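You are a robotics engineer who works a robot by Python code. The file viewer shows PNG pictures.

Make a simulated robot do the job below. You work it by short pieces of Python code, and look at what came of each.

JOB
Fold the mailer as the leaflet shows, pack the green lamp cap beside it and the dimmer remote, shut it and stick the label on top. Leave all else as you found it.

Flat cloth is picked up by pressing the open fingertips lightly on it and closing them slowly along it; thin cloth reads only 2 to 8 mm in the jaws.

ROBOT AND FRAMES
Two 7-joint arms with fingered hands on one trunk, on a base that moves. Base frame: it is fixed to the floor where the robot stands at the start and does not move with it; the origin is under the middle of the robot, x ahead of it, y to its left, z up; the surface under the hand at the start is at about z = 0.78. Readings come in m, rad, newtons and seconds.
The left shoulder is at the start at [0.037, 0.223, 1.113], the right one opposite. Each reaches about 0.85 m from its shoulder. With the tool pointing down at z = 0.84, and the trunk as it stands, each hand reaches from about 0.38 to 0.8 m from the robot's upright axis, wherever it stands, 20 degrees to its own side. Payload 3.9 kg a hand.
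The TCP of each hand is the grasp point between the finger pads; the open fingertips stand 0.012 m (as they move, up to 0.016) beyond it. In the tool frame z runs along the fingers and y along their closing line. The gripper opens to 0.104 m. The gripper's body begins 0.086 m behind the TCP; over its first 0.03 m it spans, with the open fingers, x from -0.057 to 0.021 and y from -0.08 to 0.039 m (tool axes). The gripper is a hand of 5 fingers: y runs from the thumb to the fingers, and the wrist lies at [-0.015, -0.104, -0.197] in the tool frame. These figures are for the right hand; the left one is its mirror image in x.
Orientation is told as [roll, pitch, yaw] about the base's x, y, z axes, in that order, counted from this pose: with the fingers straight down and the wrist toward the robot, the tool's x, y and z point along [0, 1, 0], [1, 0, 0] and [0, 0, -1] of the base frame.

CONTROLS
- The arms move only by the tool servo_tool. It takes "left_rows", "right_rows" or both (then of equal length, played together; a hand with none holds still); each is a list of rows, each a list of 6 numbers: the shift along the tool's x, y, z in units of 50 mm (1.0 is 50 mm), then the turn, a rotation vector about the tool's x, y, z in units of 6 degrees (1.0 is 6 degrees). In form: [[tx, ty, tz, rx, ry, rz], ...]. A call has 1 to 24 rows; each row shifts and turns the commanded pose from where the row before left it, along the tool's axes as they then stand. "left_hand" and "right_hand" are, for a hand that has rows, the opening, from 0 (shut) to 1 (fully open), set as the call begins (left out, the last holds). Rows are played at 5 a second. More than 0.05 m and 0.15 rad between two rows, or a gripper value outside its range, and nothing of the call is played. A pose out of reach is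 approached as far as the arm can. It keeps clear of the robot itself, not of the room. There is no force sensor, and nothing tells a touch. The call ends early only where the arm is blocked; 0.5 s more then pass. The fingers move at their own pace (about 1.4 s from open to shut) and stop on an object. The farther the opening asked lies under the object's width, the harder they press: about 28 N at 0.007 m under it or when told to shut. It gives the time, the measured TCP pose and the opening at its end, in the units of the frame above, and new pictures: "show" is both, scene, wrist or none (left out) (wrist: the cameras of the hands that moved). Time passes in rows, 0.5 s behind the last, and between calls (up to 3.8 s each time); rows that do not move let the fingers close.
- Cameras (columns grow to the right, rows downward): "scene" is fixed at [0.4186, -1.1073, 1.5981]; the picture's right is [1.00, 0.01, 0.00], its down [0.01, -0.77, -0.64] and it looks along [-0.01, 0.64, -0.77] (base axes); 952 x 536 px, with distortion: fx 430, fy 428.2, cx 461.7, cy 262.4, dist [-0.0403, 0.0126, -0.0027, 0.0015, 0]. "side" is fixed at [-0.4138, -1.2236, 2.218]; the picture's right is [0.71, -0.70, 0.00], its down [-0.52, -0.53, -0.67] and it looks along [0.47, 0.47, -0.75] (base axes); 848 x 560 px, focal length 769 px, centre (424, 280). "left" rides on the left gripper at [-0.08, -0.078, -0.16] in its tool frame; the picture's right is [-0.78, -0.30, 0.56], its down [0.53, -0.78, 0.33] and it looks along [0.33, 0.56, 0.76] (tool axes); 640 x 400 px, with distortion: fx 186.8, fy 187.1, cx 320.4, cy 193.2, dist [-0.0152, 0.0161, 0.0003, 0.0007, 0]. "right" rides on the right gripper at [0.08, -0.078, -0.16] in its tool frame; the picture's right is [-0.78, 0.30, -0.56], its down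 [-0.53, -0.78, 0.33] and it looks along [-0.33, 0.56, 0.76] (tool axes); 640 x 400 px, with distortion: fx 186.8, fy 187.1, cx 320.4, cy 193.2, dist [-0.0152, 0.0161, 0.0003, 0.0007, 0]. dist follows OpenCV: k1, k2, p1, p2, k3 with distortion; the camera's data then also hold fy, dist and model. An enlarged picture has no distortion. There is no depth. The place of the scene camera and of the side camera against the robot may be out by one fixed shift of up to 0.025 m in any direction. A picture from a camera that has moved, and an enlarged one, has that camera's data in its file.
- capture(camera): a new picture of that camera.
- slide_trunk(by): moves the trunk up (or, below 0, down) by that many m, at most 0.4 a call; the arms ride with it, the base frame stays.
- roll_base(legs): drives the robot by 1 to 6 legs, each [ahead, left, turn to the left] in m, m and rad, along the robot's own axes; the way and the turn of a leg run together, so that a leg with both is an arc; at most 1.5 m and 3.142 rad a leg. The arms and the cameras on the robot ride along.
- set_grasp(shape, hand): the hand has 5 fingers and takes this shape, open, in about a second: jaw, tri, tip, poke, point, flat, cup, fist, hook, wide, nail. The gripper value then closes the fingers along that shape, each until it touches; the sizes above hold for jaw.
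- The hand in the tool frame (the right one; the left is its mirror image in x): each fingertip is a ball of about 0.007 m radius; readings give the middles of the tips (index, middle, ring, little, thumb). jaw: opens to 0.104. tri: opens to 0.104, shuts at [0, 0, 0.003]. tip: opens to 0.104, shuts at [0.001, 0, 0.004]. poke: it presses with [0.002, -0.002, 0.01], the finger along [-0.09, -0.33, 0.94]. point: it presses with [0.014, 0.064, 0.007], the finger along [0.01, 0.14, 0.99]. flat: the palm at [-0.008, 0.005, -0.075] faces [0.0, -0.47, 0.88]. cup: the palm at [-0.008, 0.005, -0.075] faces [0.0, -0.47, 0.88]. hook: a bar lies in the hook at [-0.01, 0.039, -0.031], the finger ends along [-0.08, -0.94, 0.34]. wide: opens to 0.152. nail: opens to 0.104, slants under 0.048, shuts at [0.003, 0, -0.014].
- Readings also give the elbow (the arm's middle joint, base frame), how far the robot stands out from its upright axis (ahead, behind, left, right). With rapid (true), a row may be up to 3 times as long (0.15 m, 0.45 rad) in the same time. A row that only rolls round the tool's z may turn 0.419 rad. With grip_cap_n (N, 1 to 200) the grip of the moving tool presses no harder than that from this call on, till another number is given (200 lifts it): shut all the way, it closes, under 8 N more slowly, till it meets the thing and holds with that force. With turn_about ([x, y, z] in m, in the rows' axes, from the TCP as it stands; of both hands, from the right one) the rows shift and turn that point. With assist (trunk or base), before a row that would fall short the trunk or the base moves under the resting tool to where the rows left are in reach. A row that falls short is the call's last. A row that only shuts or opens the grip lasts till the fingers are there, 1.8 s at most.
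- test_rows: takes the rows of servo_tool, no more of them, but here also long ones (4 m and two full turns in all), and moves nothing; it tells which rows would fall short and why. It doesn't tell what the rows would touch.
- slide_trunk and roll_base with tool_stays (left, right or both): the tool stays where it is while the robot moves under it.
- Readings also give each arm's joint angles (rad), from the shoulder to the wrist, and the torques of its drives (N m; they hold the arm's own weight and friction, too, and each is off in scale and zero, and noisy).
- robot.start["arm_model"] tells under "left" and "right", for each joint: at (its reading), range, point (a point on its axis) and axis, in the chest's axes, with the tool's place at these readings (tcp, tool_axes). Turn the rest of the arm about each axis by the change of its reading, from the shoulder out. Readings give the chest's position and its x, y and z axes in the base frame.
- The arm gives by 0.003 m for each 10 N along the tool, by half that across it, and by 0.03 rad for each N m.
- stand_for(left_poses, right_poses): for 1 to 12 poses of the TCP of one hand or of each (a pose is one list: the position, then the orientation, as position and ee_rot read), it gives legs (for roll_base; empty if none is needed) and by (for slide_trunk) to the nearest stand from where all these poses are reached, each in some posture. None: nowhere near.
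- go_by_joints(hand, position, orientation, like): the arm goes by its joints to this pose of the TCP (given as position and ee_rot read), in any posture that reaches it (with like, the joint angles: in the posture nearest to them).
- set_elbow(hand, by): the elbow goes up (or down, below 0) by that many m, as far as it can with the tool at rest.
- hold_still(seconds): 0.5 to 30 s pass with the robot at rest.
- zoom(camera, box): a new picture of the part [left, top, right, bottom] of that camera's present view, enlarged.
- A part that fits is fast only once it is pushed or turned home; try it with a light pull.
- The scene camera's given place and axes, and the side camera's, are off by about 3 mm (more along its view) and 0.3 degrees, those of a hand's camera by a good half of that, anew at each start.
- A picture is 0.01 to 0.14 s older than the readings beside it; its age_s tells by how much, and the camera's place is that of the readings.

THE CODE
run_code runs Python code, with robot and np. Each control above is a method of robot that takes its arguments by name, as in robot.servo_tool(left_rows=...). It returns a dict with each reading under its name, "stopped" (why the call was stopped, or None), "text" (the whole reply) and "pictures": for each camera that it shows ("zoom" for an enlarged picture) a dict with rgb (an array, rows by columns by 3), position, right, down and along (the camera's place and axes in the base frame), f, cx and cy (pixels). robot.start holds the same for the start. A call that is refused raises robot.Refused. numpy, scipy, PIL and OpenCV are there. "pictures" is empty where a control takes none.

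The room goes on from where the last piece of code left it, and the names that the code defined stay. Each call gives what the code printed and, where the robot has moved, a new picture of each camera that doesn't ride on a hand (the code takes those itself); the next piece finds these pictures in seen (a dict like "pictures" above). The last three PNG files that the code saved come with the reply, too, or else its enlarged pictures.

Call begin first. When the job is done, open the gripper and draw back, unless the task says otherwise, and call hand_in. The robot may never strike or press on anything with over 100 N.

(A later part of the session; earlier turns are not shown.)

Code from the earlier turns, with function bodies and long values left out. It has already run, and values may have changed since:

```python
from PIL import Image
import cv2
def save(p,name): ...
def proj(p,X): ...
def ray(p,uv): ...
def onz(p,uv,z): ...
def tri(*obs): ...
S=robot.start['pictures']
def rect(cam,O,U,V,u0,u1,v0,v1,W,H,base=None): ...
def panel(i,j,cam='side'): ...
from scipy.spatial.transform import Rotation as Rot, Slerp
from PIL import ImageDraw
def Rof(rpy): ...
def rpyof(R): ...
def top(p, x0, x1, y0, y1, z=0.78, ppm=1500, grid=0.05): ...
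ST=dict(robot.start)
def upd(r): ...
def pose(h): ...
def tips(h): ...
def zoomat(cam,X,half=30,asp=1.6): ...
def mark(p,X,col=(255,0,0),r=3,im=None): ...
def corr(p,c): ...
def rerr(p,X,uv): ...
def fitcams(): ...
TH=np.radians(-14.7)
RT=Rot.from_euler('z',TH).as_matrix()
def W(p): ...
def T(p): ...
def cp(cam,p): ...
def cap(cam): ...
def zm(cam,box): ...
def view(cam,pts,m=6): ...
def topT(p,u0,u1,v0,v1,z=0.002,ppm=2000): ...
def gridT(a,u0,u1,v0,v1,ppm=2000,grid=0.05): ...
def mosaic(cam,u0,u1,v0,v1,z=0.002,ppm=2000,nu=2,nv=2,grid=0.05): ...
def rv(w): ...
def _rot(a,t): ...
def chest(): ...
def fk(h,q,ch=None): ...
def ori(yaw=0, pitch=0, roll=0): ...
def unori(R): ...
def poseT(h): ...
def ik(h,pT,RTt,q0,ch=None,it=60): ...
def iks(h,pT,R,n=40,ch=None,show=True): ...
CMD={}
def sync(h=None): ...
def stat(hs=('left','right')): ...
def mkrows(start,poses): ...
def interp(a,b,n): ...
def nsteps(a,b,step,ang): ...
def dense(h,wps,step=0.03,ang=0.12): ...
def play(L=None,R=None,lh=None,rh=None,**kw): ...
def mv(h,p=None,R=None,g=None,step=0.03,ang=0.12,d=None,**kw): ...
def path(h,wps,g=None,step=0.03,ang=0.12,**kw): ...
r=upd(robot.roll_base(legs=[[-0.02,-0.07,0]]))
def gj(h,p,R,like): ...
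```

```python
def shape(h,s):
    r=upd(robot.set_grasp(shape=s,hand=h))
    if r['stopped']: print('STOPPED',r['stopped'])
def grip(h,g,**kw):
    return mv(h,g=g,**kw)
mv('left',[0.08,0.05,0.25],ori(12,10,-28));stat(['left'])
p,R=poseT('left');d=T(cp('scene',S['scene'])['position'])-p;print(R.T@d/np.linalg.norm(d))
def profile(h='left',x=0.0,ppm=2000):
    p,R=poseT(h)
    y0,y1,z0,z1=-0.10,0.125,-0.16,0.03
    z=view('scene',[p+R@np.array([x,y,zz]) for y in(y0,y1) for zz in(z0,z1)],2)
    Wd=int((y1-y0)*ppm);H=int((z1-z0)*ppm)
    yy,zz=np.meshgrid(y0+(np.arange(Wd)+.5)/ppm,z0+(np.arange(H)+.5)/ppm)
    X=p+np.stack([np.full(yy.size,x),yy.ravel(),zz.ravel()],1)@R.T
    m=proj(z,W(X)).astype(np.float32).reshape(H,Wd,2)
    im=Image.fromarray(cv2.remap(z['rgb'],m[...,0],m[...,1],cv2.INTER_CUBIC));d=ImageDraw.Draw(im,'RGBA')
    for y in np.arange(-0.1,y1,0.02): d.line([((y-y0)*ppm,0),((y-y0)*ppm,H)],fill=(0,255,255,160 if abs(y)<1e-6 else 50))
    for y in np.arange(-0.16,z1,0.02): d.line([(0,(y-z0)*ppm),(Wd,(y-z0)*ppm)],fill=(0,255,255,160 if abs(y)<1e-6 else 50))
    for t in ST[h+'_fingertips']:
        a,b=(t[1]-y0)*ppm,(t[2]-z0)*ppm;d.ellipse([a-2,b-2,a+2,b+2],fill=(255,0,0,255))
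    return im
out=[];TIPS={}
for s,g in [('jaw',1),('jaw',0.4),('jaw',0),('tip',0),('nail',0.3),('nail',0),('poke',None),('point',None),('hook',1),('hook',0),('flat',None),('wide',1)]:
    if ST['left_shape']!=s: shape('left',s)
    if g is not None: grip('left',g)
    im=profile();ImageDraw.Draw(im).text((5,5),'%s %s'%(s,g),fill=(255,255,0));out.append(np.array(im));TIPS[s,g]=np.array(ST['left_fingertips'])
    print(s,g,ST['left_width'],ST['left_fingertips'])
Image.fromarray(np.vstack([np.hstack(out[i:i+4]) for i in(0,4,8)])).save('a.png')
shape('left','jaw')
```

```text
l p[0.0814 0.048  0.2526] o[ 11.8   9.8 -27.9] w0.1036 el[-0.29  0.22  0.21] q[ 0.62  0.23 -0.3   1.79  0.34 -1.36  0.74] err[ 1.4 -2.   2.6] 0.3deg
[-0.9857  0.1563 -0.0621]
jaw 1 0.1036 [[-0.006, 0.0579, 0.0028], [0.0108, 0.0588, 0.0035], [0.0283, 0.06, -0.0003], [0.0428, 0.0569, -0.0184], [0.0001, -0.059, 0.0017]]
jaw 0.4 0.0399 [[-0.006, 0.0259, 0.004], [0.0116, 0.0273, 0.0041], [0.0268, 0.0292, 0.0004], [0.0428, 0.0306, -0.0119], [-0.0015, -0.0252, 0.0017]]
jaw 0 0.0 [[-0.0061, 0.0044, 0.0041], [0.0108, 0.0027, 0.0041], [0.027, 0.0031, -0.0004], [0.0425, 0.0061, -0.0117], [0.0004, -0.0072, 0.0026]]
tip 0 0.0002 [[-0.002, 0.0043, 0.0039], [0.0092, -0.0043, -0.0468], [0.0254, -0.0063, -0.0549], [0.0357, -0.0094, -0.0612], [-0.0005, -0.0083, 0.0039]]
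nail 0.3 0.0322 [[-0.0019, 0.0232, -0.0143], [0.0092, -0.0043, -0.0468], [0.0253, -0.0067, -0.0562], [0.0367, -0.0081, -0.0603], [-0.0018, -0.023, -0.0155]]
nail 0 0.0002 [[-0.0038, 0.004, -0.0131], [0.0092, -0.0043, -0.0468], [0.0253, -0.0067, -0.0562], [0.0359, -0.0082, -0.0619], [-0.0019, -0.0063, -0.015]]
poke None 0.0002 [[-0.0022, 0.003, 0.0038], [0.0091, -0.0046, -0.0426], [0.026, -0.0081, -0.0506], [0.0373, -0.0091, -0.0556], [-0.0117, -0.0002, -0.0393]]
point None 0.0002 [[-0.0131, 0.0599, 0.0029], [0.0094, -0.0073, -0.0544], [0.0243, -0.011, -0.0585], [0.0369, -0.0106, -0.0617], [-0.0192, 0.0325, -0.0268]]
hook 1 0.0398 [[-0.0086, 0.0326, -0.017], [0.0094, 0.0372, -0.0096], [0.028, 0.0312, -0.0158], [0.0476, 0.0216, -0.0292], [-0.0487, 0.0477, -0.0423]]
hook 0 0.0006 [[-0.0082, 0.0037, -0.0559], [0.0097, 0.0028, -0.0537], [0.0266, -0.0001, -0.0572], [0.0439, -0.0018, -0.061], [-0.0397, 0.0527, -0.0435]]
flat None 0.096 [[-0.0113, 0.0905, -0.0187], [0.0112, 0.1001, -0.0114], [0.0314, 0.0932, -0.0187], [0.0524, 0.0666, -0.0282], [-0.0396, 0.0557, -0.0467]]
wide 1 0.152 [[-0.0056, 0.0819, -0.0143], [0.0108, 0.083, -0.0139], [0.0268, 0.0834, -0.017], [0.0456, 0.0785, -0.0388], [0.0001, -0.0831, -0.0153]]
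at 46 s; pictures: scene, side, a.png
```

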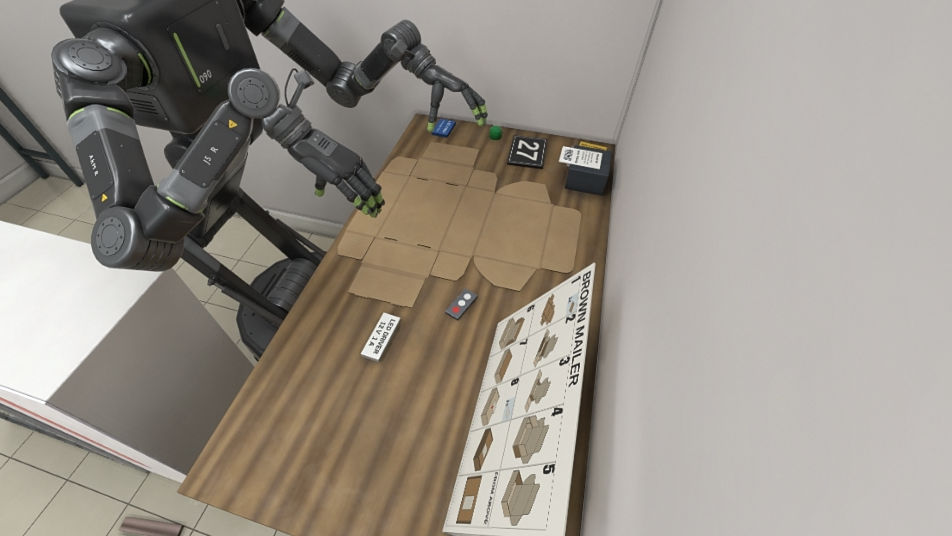

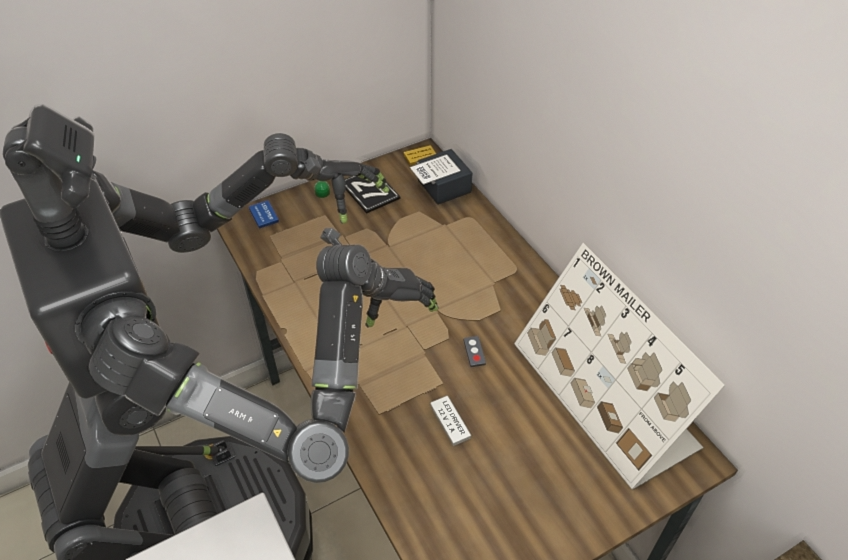

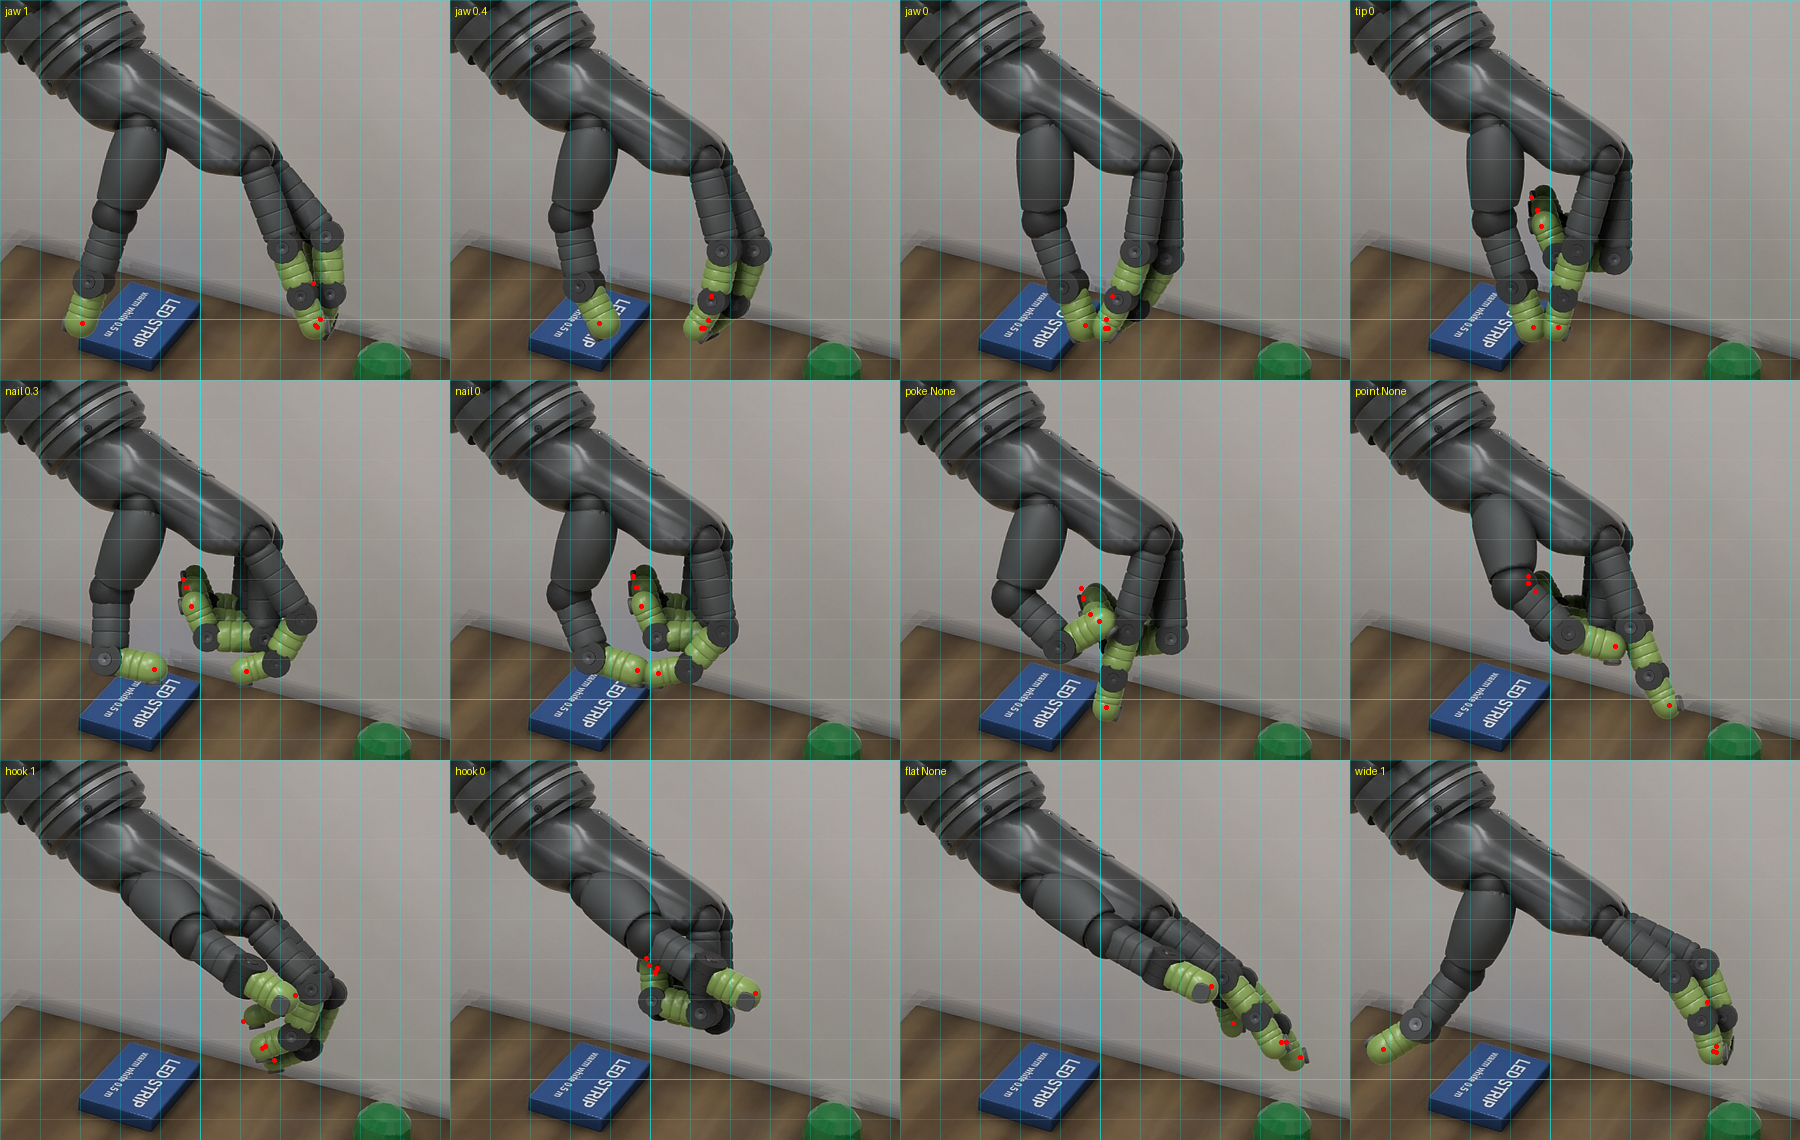

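```python
def settle(h,p=None,R=None,n=1,**kw):
    # free-air correction: make the measured pose equal the wanted one
    want=(CMD[h][0].copy() if p is None else np.array(p,float),CMD[h][1] if R is None else R)
    for _ in range(n):
        sync(h);mv(h,want[0],want[1],**kw)
def tipsT(h): return T(tips(h))
def force(h,tau0):
    a,B,pts,ax=fk(h,ST[h+'_joint angles']);J=np.cross(ax,a-pts).T
    return RT.T@np.linalg.lstsq(J.T,np.array(ST[h+'_joint torques'])-tau0,rcond=None)[0]
mv('left',[0.0,0.04,0.10],ori(-40,0,0),g=0.7);stat(['left'])
mv('left',[0.0,0.04,0.03]);stat(['left']);settle('left');stat(['left'])
mv('left',[0.0,0.04,0.024]);tau0=np.array(ST['left_joint torques'])
for z in np.arange(0.022,0.0085,-0.0015):
    mv('left',[0,0.04,z]);e=poseT('left')[0]-CMD['left'][0]
    print(round(z,4),(e*1000).round(1),force('left',tau0).round(1),(tipsT('left')[:,2]*1000).round(1))
    if e[2]>0.003: break
```

```text
l p[-0.0003  0.0402  0.1025] o[-40.   -0.1  -0. ] w0.0721 el[-0.32  0.28  0.22] q[ 0.56  0.43 -0.61  1.68  0.72 -1.25 -0.07] err[-0.3  0.2  2.5] 0.1deg
l p[-0.0017  0.0379  0.0316] o[-39.7  -0.1  -0.1] w0.0721 el[-0.33  0.27  0.2 ] q[ 0.49  0.4  -0.64  1.54  0.68 -1.08 -0.14] err[-1.7 -2.1  1.6] 0.4deg
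l p[0.0025 0.0407 0.0315] o[-40.4  -0.1  -0.2] w0.0721 el[-0.33  0.27  0.2 ] q[ 0.5   0.4  -0.64  1.52  0.7  -1.07 -0.16] err[2.5 0.7 1.5] 0.5deg
0.022 [1.  2.6 1.7] [-0.  -0.3 -0.5] [19.3 19.7 23.2 36.1 21.2]
0.0205 [2.  0.4 1. ] [ 0.3 -0.3 -0.7] [17.1 17.5 21.  33.9 19. ]
0.019 [1.7 1.5 2. ] [-2.1  1.3  1.3] [16.6 17.  20.5 33.4 18.5]
0.0175 [1.2 0.4 0.4] [-0.4 -0.3 -0.3] [13.4 13.9 17.3 30.2 15.5]
0.016 [0.2 0.3 0.7] [ 0.4  0.2 -0.1] [12.2 12.7 16.1 29.  14.3]
0.0145 [1.5 0.8 1.1] [-1.1 -0.1  0.2] [11.2 11.6 15.1 28.  13.1]
0.013 [1.1 1.9 1.4] [-0.6 -0.  -0.2] [10.  10.4 13.9 26.8 11.9]
0.0115 [1.4 0.3 0.3] [-1.9  0.9  0.8] [ 7.4  7.8 11.3 24.2  9.3]
0.01 [1.5 1.6 2.2] [-2.1  1.2 -0.3] [ 7.8  8.3 11.8 24.7  9.7]
at 55 s; pictures: scene, side
```

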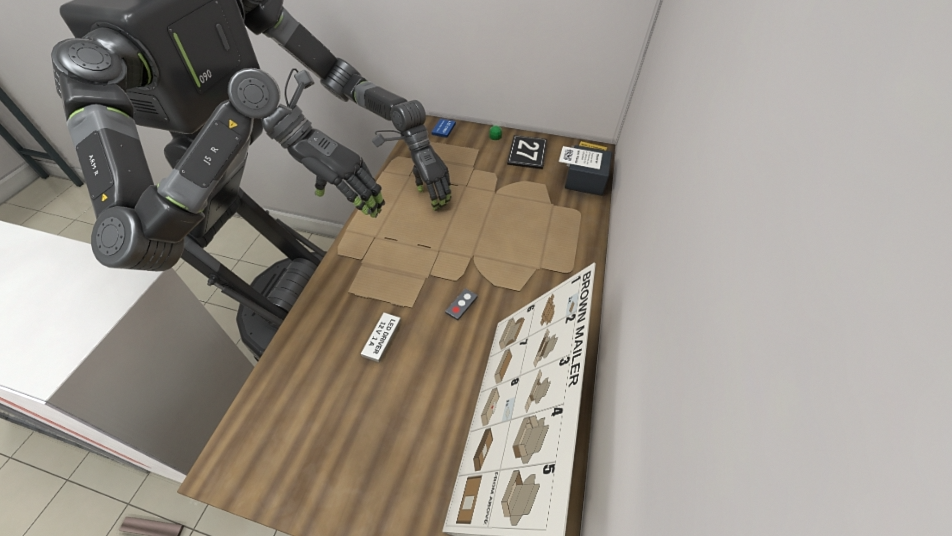

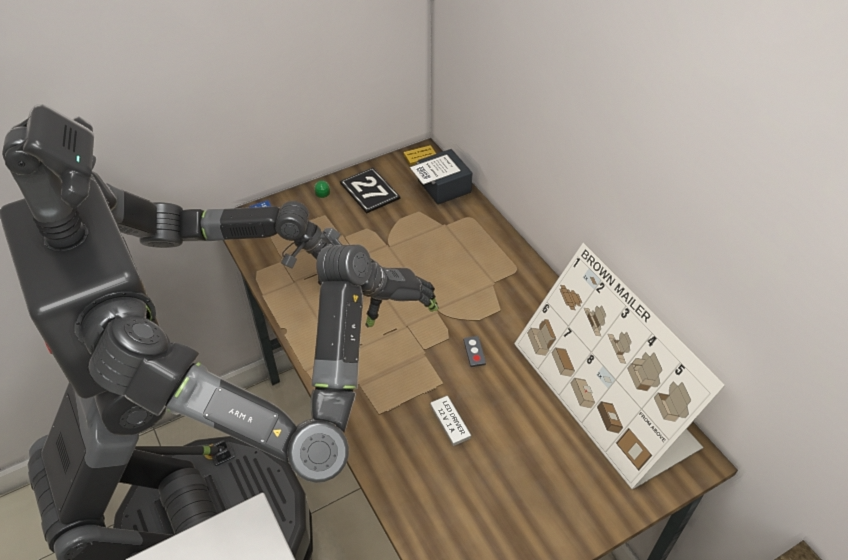

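```python
for z in np.arange(0.0085,-0.004,-0.0015):
    mv('left',[0,0.04,z]);e=poseT('left')[0]-CMD['left'][0];F=force('left',tau0)
    print(round(z,4),(e*1000).round(1),F.round(1),(tipsT('left')[:,2]*1000).round(1),np.array(ST['left_fingertips'])[[0,1,4],1:].ravel())
    if e[2]>0.0045 or abs(F[2])>10: break
z=view('scene',[[-0.06,-0.03,0],[0.06,0.12,0.05]]);save(z,'a.png')
```

```text
0.0085 [0.8 1.  4.4] [-0.2 -0.9 -4.3] [ 8.6  9.  12.5 25.4 10.4] [ 0.0439  0.0044  0.0436  0.0039 -0.0438  0.0025]
0.007 [1.2 0.6 4.9] [-1.5  0.6 -3.7] [ 7.8  9.1 11.7 24.6  9.1] [ 0.0439  0.0044  0.0428  0.003  -0.0438  0.0025]
at 56 s; pictures: scene, side, a.png
```

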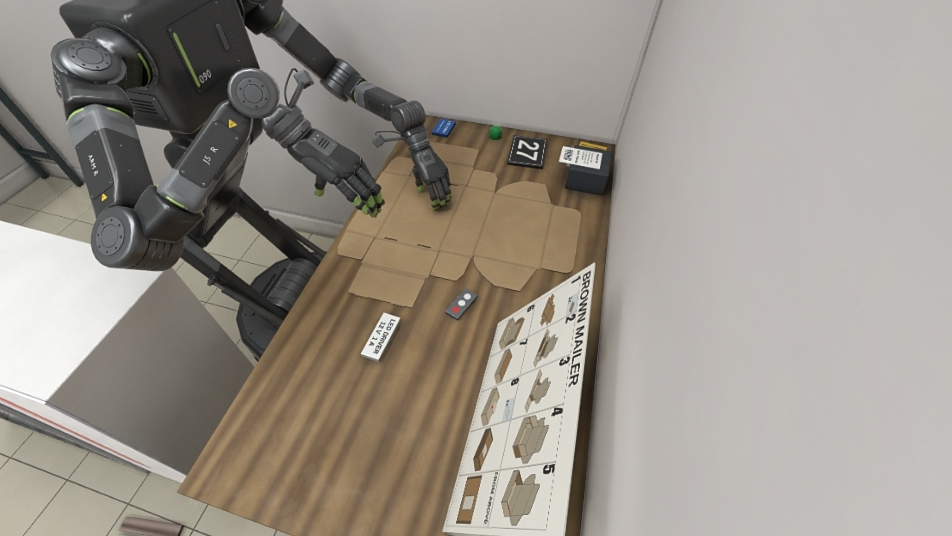

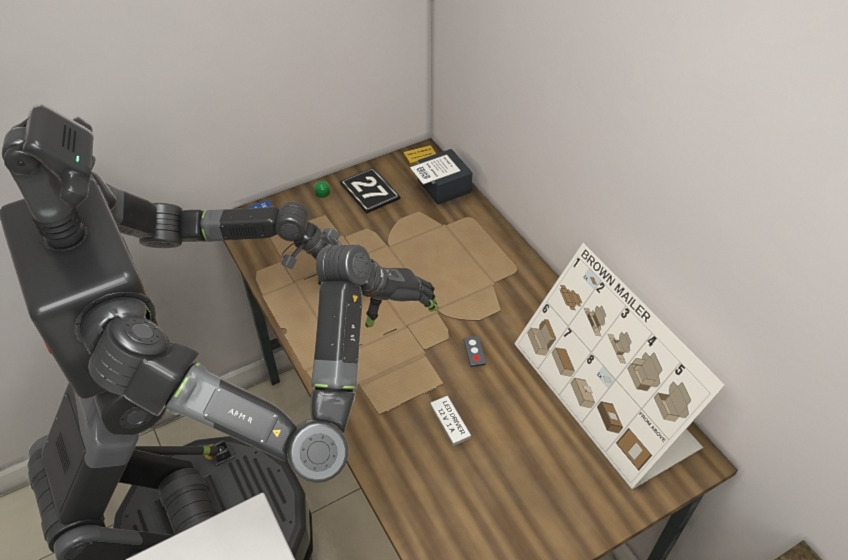

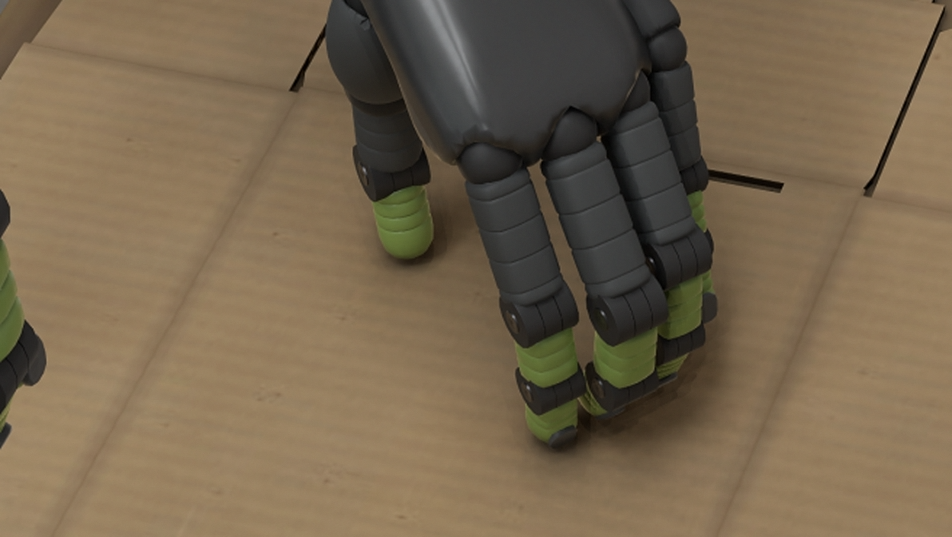

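```python
mv('left',d=[0,0,-0.001])
mv('left',d=[-0.06,0,0],step=0.006);stat(['left']);print(force('left',tau0))
mosaic('scene',-0.3,0.45,-0.4,0.4,ppm=1200,nu=1,nv=1).save('a.png')
```

```text
l p[-0.0568  0.0421  0.0114] o[-40.4  -0.   -0.1] w0.0652 el[-0.38  0.29  0.19] q[ 0.33  0.47 -0.64  1.71  0.62 -1.05 -0.08] err[3.2 2.1 5.4] 0.4deg
[-7.9327  2.1227 -4.8123]
at 59 s; pictures: scene, side, a.png
```

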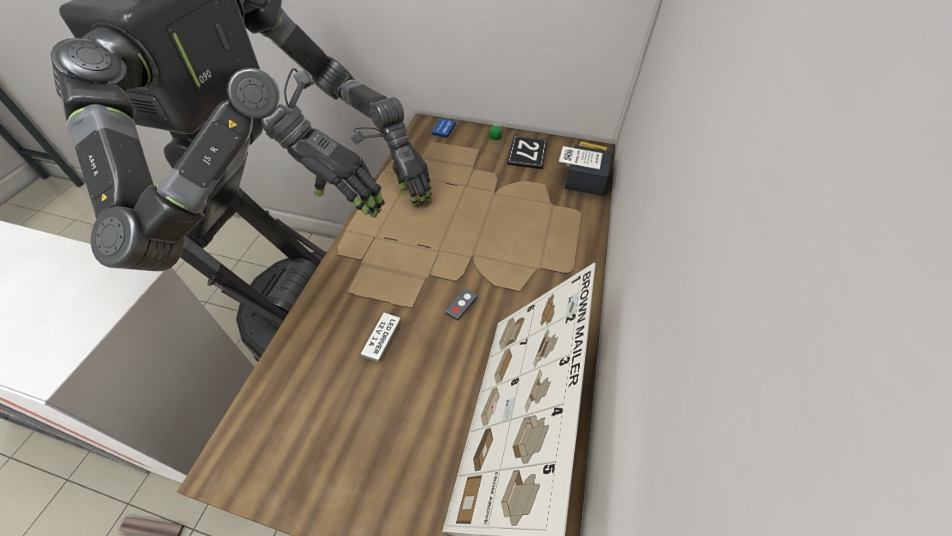

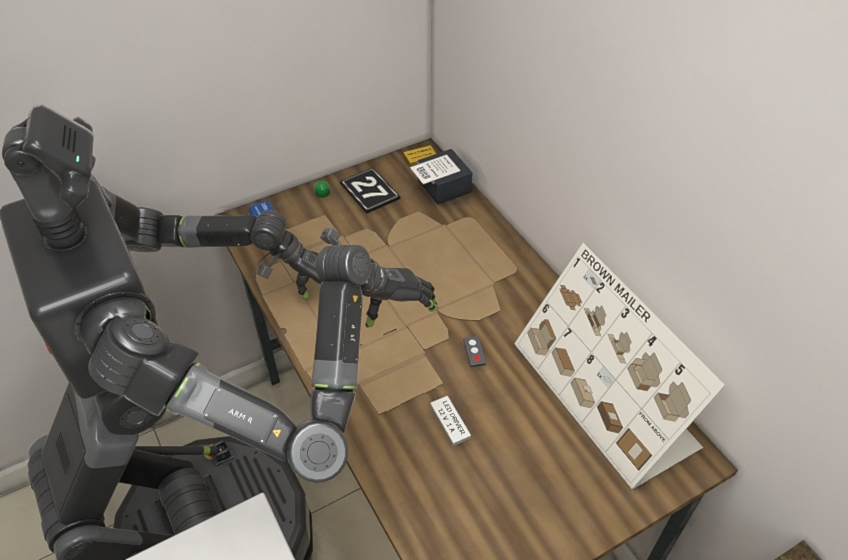

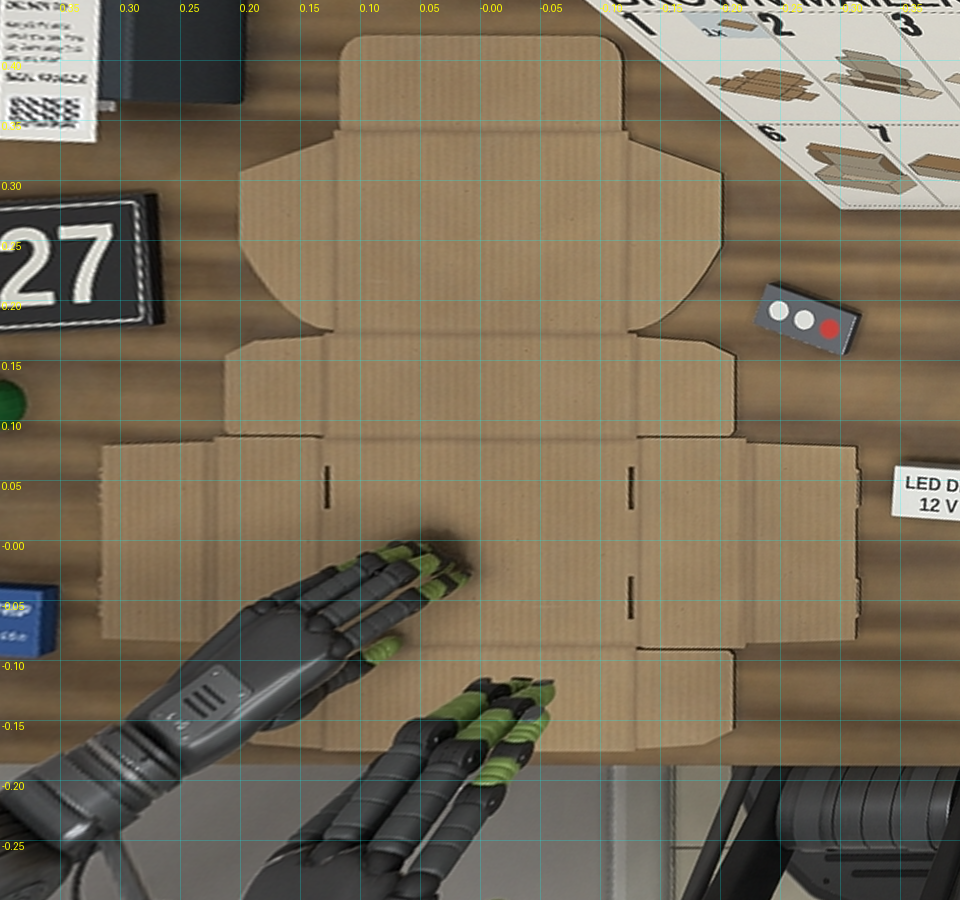

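```python
def at(X,R,pt): return (np.array(X,float)-R@np.array(pt,float),R)
def mir(h,pt):   # pt given for the left hand
    pt=np.array(pt,float).copy()
    if h=='right': pt[...,0]*=-1
    return pt
mv('left',d=[0.0,0,0.08])
shape('left','flat')
FLAT=TIPS['flat',None][1]
R=ori(-20,20,0)
mv('left',*at([0.12,0.0,0.06],R,FLAT));stat(['left'])
mv('left',*at([0.12,0.0,0.018],R,FLAT));tau0=np.array(ST['left_joint torques'])
def press(h,dz,n,Fmax=6,emax=0.004,dirn=(0,0,-1)):
    tau0=np.array(ST[h+'_joint torques']);e0=poseT(h)[0]-CMD[h][0];dirn=np.array(dirn,float);f0=np.array(ST[h+'_fingertips'])
    for i in range(n):
        mv(h,d=dirn*dz);e=poseT(h)[0]-CMD[h][0]-e0;F=force(h,tau0)
        print((CMD[h][0]*1000).round(1),(e*1000).round(1),F.round(1),(tipsT(h)[:,2]*1000).round(1),(np.linalg.norm(np.array(ST[h+'_fingertips'])-f0,axis=1)*1000).round(1))
        if -e@dirn>emax or F@dirn>Fmax: break
press('left',0.003,7)
```

```text
l p[0.0323 0.0214 0.016 ] o[-20.3  19.9   0.2] w0.0961 el[-0.39  0.23  0.16] q[ 0.26  0.25 -0.5   1.54  0.18 -0.67  0.18] err[0.9 1.1 0.9] 0.3deg
[ 31.4  20.3 -29.9] [0.7 1.2 2.7] [ 3.3 -1.3 -1.8] [29.  28.6 28.3 33.5 35.9] [0.  0.  0.  0.  0.8]
[ 31.4  20.3 -32.9] [0.3 0.1 1.3] [ 2.2 -1.  -1.6] [24.6 24.2 23.9 29.1 31.5] [0.  0.  0.  0.  0.8]
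[ 31.4  20.3 -35.9] [ 0.8 -0.3  2.7] [ 3.6 -1.1 -2.1] [23.  22.6 22.2 27.4 30. ] [0.  0.  0.  0.  0.8]
[ 31.4  20.3 -38.9] [-0.1 -1.4  0.4] [ 2.5 -1.2 -1.6] [17.5 17.1 16.8 22.1 24.6] [0.  0.  0.  0.  0.8]
[ 31.4  20.3 -41.9] [ 0.8 -0.1  0.4] [ 3.8 -1.4 -2.2] [14.8 14.3 14.  19.2 21.7] [0.  0.  0.  0.  0.8]
[ 31.4  20.3 -44.9] [ 1.1 -0.5  1. ] [ 3.5 -0.4 -2.1] [12.4 11.9 11.6 16.8 19.3] [0.  0.  0.  0.  0.8]
[ 31.4  20.3 -47.9] [ 1.3 -1.1 -0.2] [ 2.2 -0.8 -1.7] [ 8.2  7.8  7.4 12.7 15. ] [0.  0.  0.  0.  0.8]
at 68 s; pictures: scene, side
```

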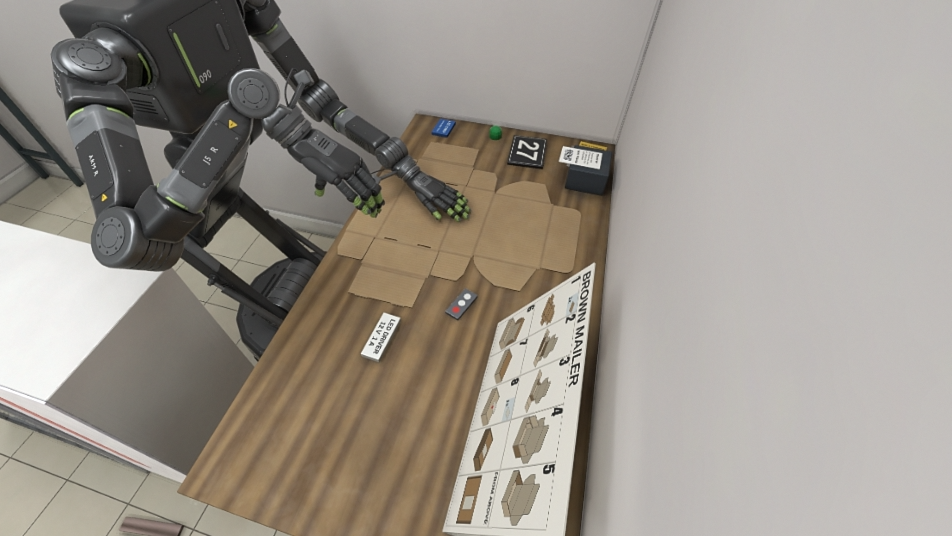

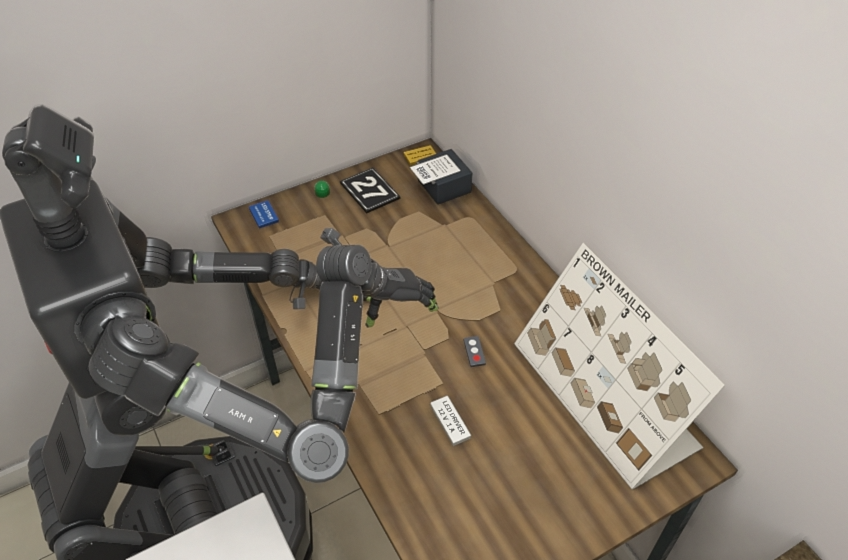

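```python
print(ST['left_fingertips'])
press('left',0.002,3)
mv('left',d=[-0.06,0,0],step=0.006);stat(['left']);print(force('left',tau0))
mosaic('scene',-0.3,0.45,-0.4,0.4,ppm=1200,nu=1,nv=1).save('a.png')
```

```text
[[-0.012, 0.0959, -0.025], [0.0114, 0.1058, -0.0209], [0.0327, 0.0969, -0.0237], [0.0548, 0.0762, -0.0367], [-0.041, 0.0566, -0.0467]]
[ 31.4  20.3 -49.9] [-0.1  1.1  1.7] [ 1.3 -0.2 -0.6] [ 7.9  7.4  7.1 12.3 14.8] [0. 0. 0. 0. 0.]
[ 31.4  20.3 -51.9] [0.6 1.7 1.4] [-0.2 -0.1 -1.4] [ 5.6  5.6  6.5 10.3 12.6] [0.4 1.  2.  0.  0. ]
[ 31.4  20.3 -53.9] [-1.   0.4  3.8] [-0.8  0.3 -2.7] [ 6.5  6.6  8.1 11.  13.2] [0.4 1.  2.3 0.  0. ]
l p[-0.0273  0.0215 -0.0496] o[-20.3  20.6   0.2] w0.0961 el[-0.45  0.22  0.15] q[ 0.06  0.22 -0.47  1.52  0.06 -0.48  0.19] err[1.2 1.2 4.3] 0.6deg
[-6.039   0.0293 -3.3041]
at 72 s; pictures: scene, side, a.png
```

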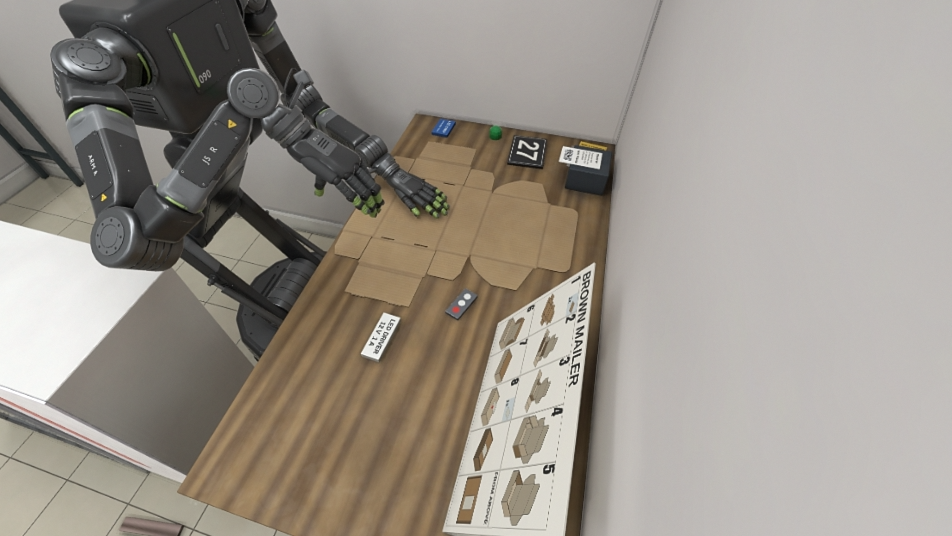

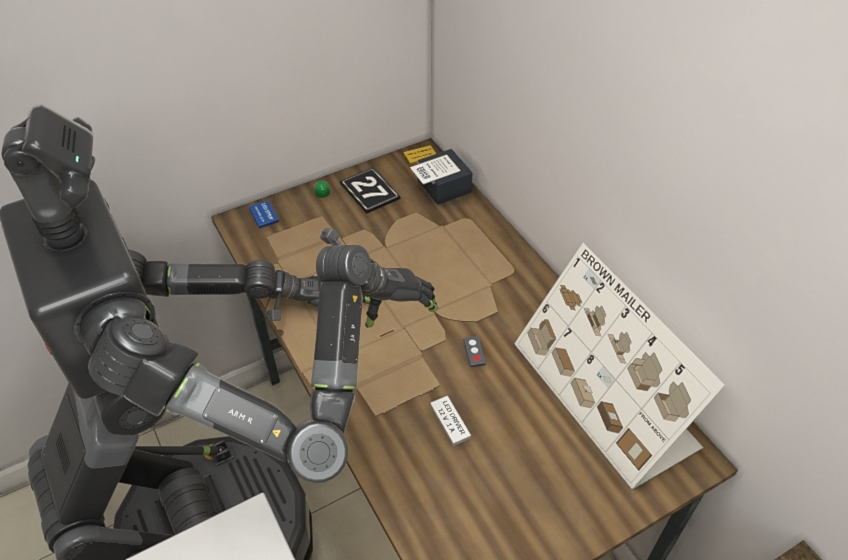

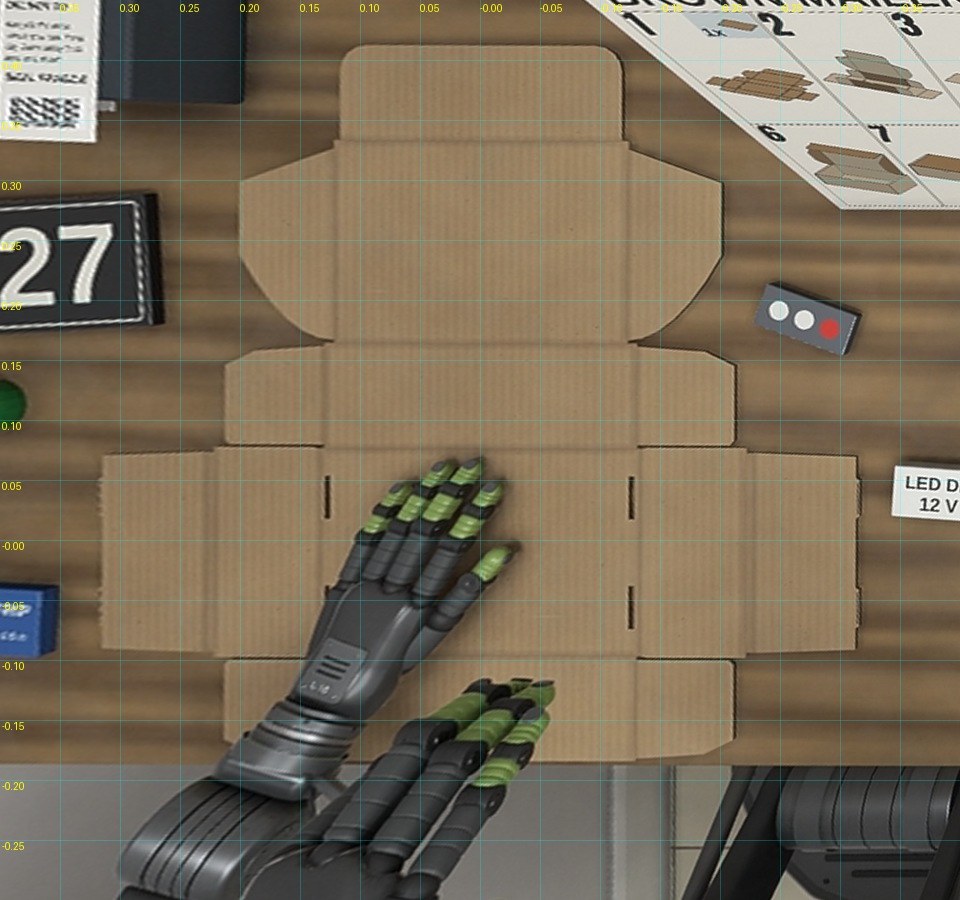

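```python
mv('left',d=[0.12,0,0.08])
def roll(legs,**kw):
    r=upd(robot.roll_base(legs=legs,**kw));print(r['stopped'],'robot at',T(list(r['robot x, y, heading'][:2])+[0])[:2],round(np.degrees(r['robot x, y, heading'][2]-TH),1));sync()
roll([[-0.12,0,0]])
FLAT=np.array(ST['left_fingertips'])[1]
R=ori(-20,19,0)
mv('left',*at([0.10,-0.01,0.05],R,FLAT));mv('left',*at([0.10,-0.01,0.012],R,FLAT));tau0=np.array(ST['left_joint torques'])
press('left',0.003,7,Fmax=9,emax=0.008)
mv('left',d=[-0.05,0,0],step=0.006);stat(['left']);print(force('left',tau0))
mosaic('scene',-0.3,0.45,-0.4,0.4,ppm=1200,nu=1,nv=1).save('a.png')
```

```text
None robot at [-0.6191 -0.071 ] 0.5
[  7.9  12.1 -43.4] [0.4 0.3 0. ] [ 0.4 -0.  -0.4] [10.8  7.3  9.6 14.2 17.5] [0. 0. 0. 0. 0.]
[  7.9  12.1 -46.4] [0.5 0.9 1.4] [-2.8  1.2  1.6] [ 9.2  7.3  8.  12.7 15.9] [0.  1.9 0.  0.  0. ]
[  7.9  12.1 -49.4] [-0.5  0.6  3. ] [ 1.7 -0.7 -3.7] [ 8.2  7.1  7.4 11.5 14.7] [0.  2.5 1.3 0.  0. ]
[  7.9  12.1 -52.4] [ 2.  -0.   3.3] [ 5.8 -1.7 -8.7] [ 5.6  4.9  5.1  9.  12.2] [1.3 2.5 1.3 0.  0. ]
[  7.9  12.1 -55.4] [ 1.2 -0.5  5.4] [-0.5 -0.3 -6.7] [ 5.6  5.   5.9  8.8 11.7] [1.3 2.5 1.4 0.  0. ]
[  7.9  12.1 -58.4] [2.4 0.4 7.7] [ 0.6  0.  -8.9] [ 4.7  4.5  4.8  8.6 11.2] [1.5 2.2 0.9 0.  0. ]
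[  7.9  12.1 -61.4] [ 2.6 -0.2 10. ] [  6.2  -1.7 -16.5] [ 5.3  6.3  5.4  8.8 11. ] [1.5 3.  0.5 0.  0. ]
l p[-0.036   0.0115 -0.0516] o[-19.9  21.3  -0.2] w0.0000 el[-0.47  0.18  0.17] q[ 0.41  0.13 -0.51  1.05  0.26 -0.35  0.05] err[ 6.1 -0.6  9.8] 2.3deg
[-14.6664   2.8826  -6.5872]
at 85 s; pictures: scene, side, a.png
```

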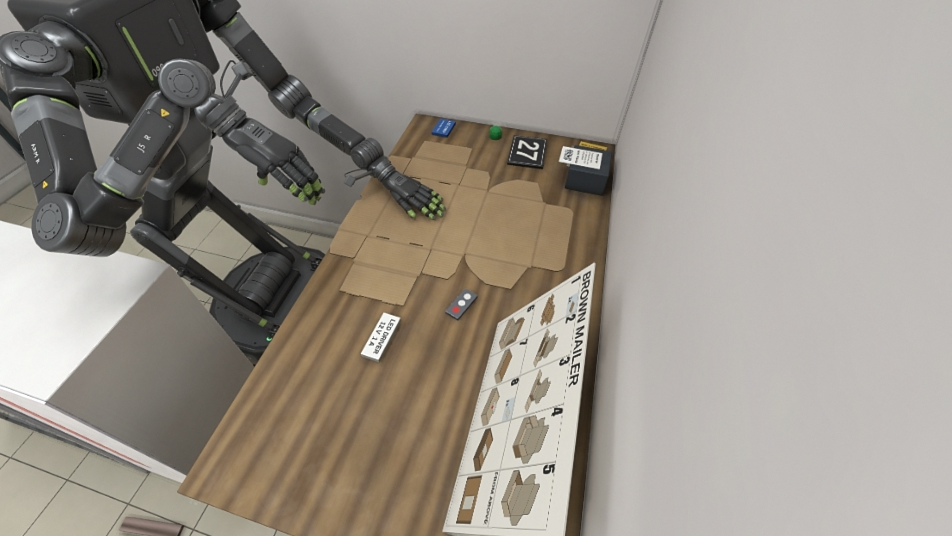

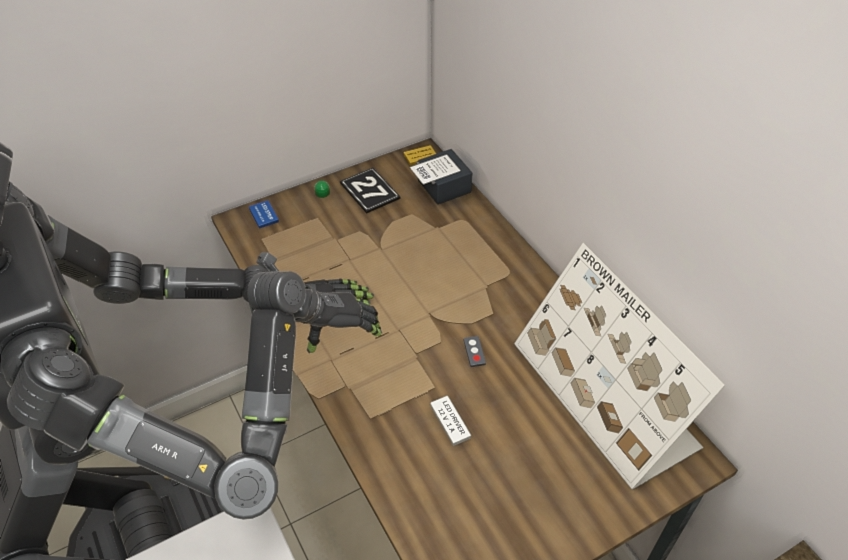

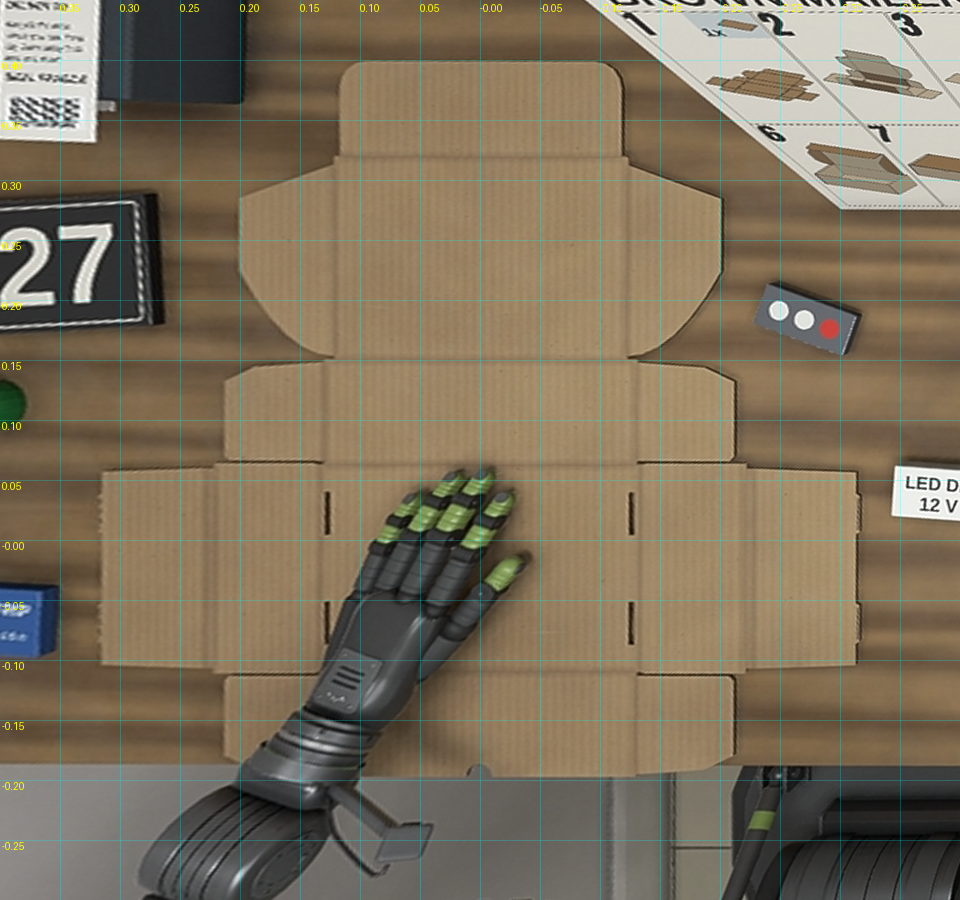

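```python
def shiftu(ref=0.422,v=0.0,lo=0.2,hi=0.45):
    z=view('scene',[[lo,v-0.03,0],[hi,v+0.03,0]]);a=topT(z,lo,hi,v-0.02,v+0.02).astype(float).mean((1,2))
    g=np.convolve(a,[1,1,1,-1,-1,-1],'same');g[:5]=0;g[-5:]=0;i=np.argmax(g);return hi-i/2000-ref
print(shiftu())
mv('left',d=[0,0,0.006]);mv('left',d=[-0.025,0,0],step=0.003);print(shiftu(),force('left',tau0),tipsT('left')[:,2])
mv('left',d=[0,0,0.003]);mv('left',d=[-0.025,0,0],step=0.003);print(shiftu(),force('left',tau0),tipsT('left')[:,2])
mv('left',d=[0,0,-0.003]);mv('left',d=[-0.025,0,0],step=0.025);print(shiftu(),force('left',tau0),tipsT('left')[:,2])
```

```text
-0.022999999999999965
-0.02949999999999997 [-14.4527   2.3182  -0.9666] [0.0054 0.0043 0.0063 0.0098 0.0124]
-0.033999999999999975 [-17.6045   3.0524   1.3354] [0.0051 0.0034 0.0044 0.0092 0.0119]
-0.05049999999999999 [-18.1794   3.4723  -0.9419] [0.0056 0.0042 0.0065 0.0093 0.012 ]
at 92 s; pictures: scene, side, 141_zoom.png, 144_zoom.png, 147_zoom.png
```

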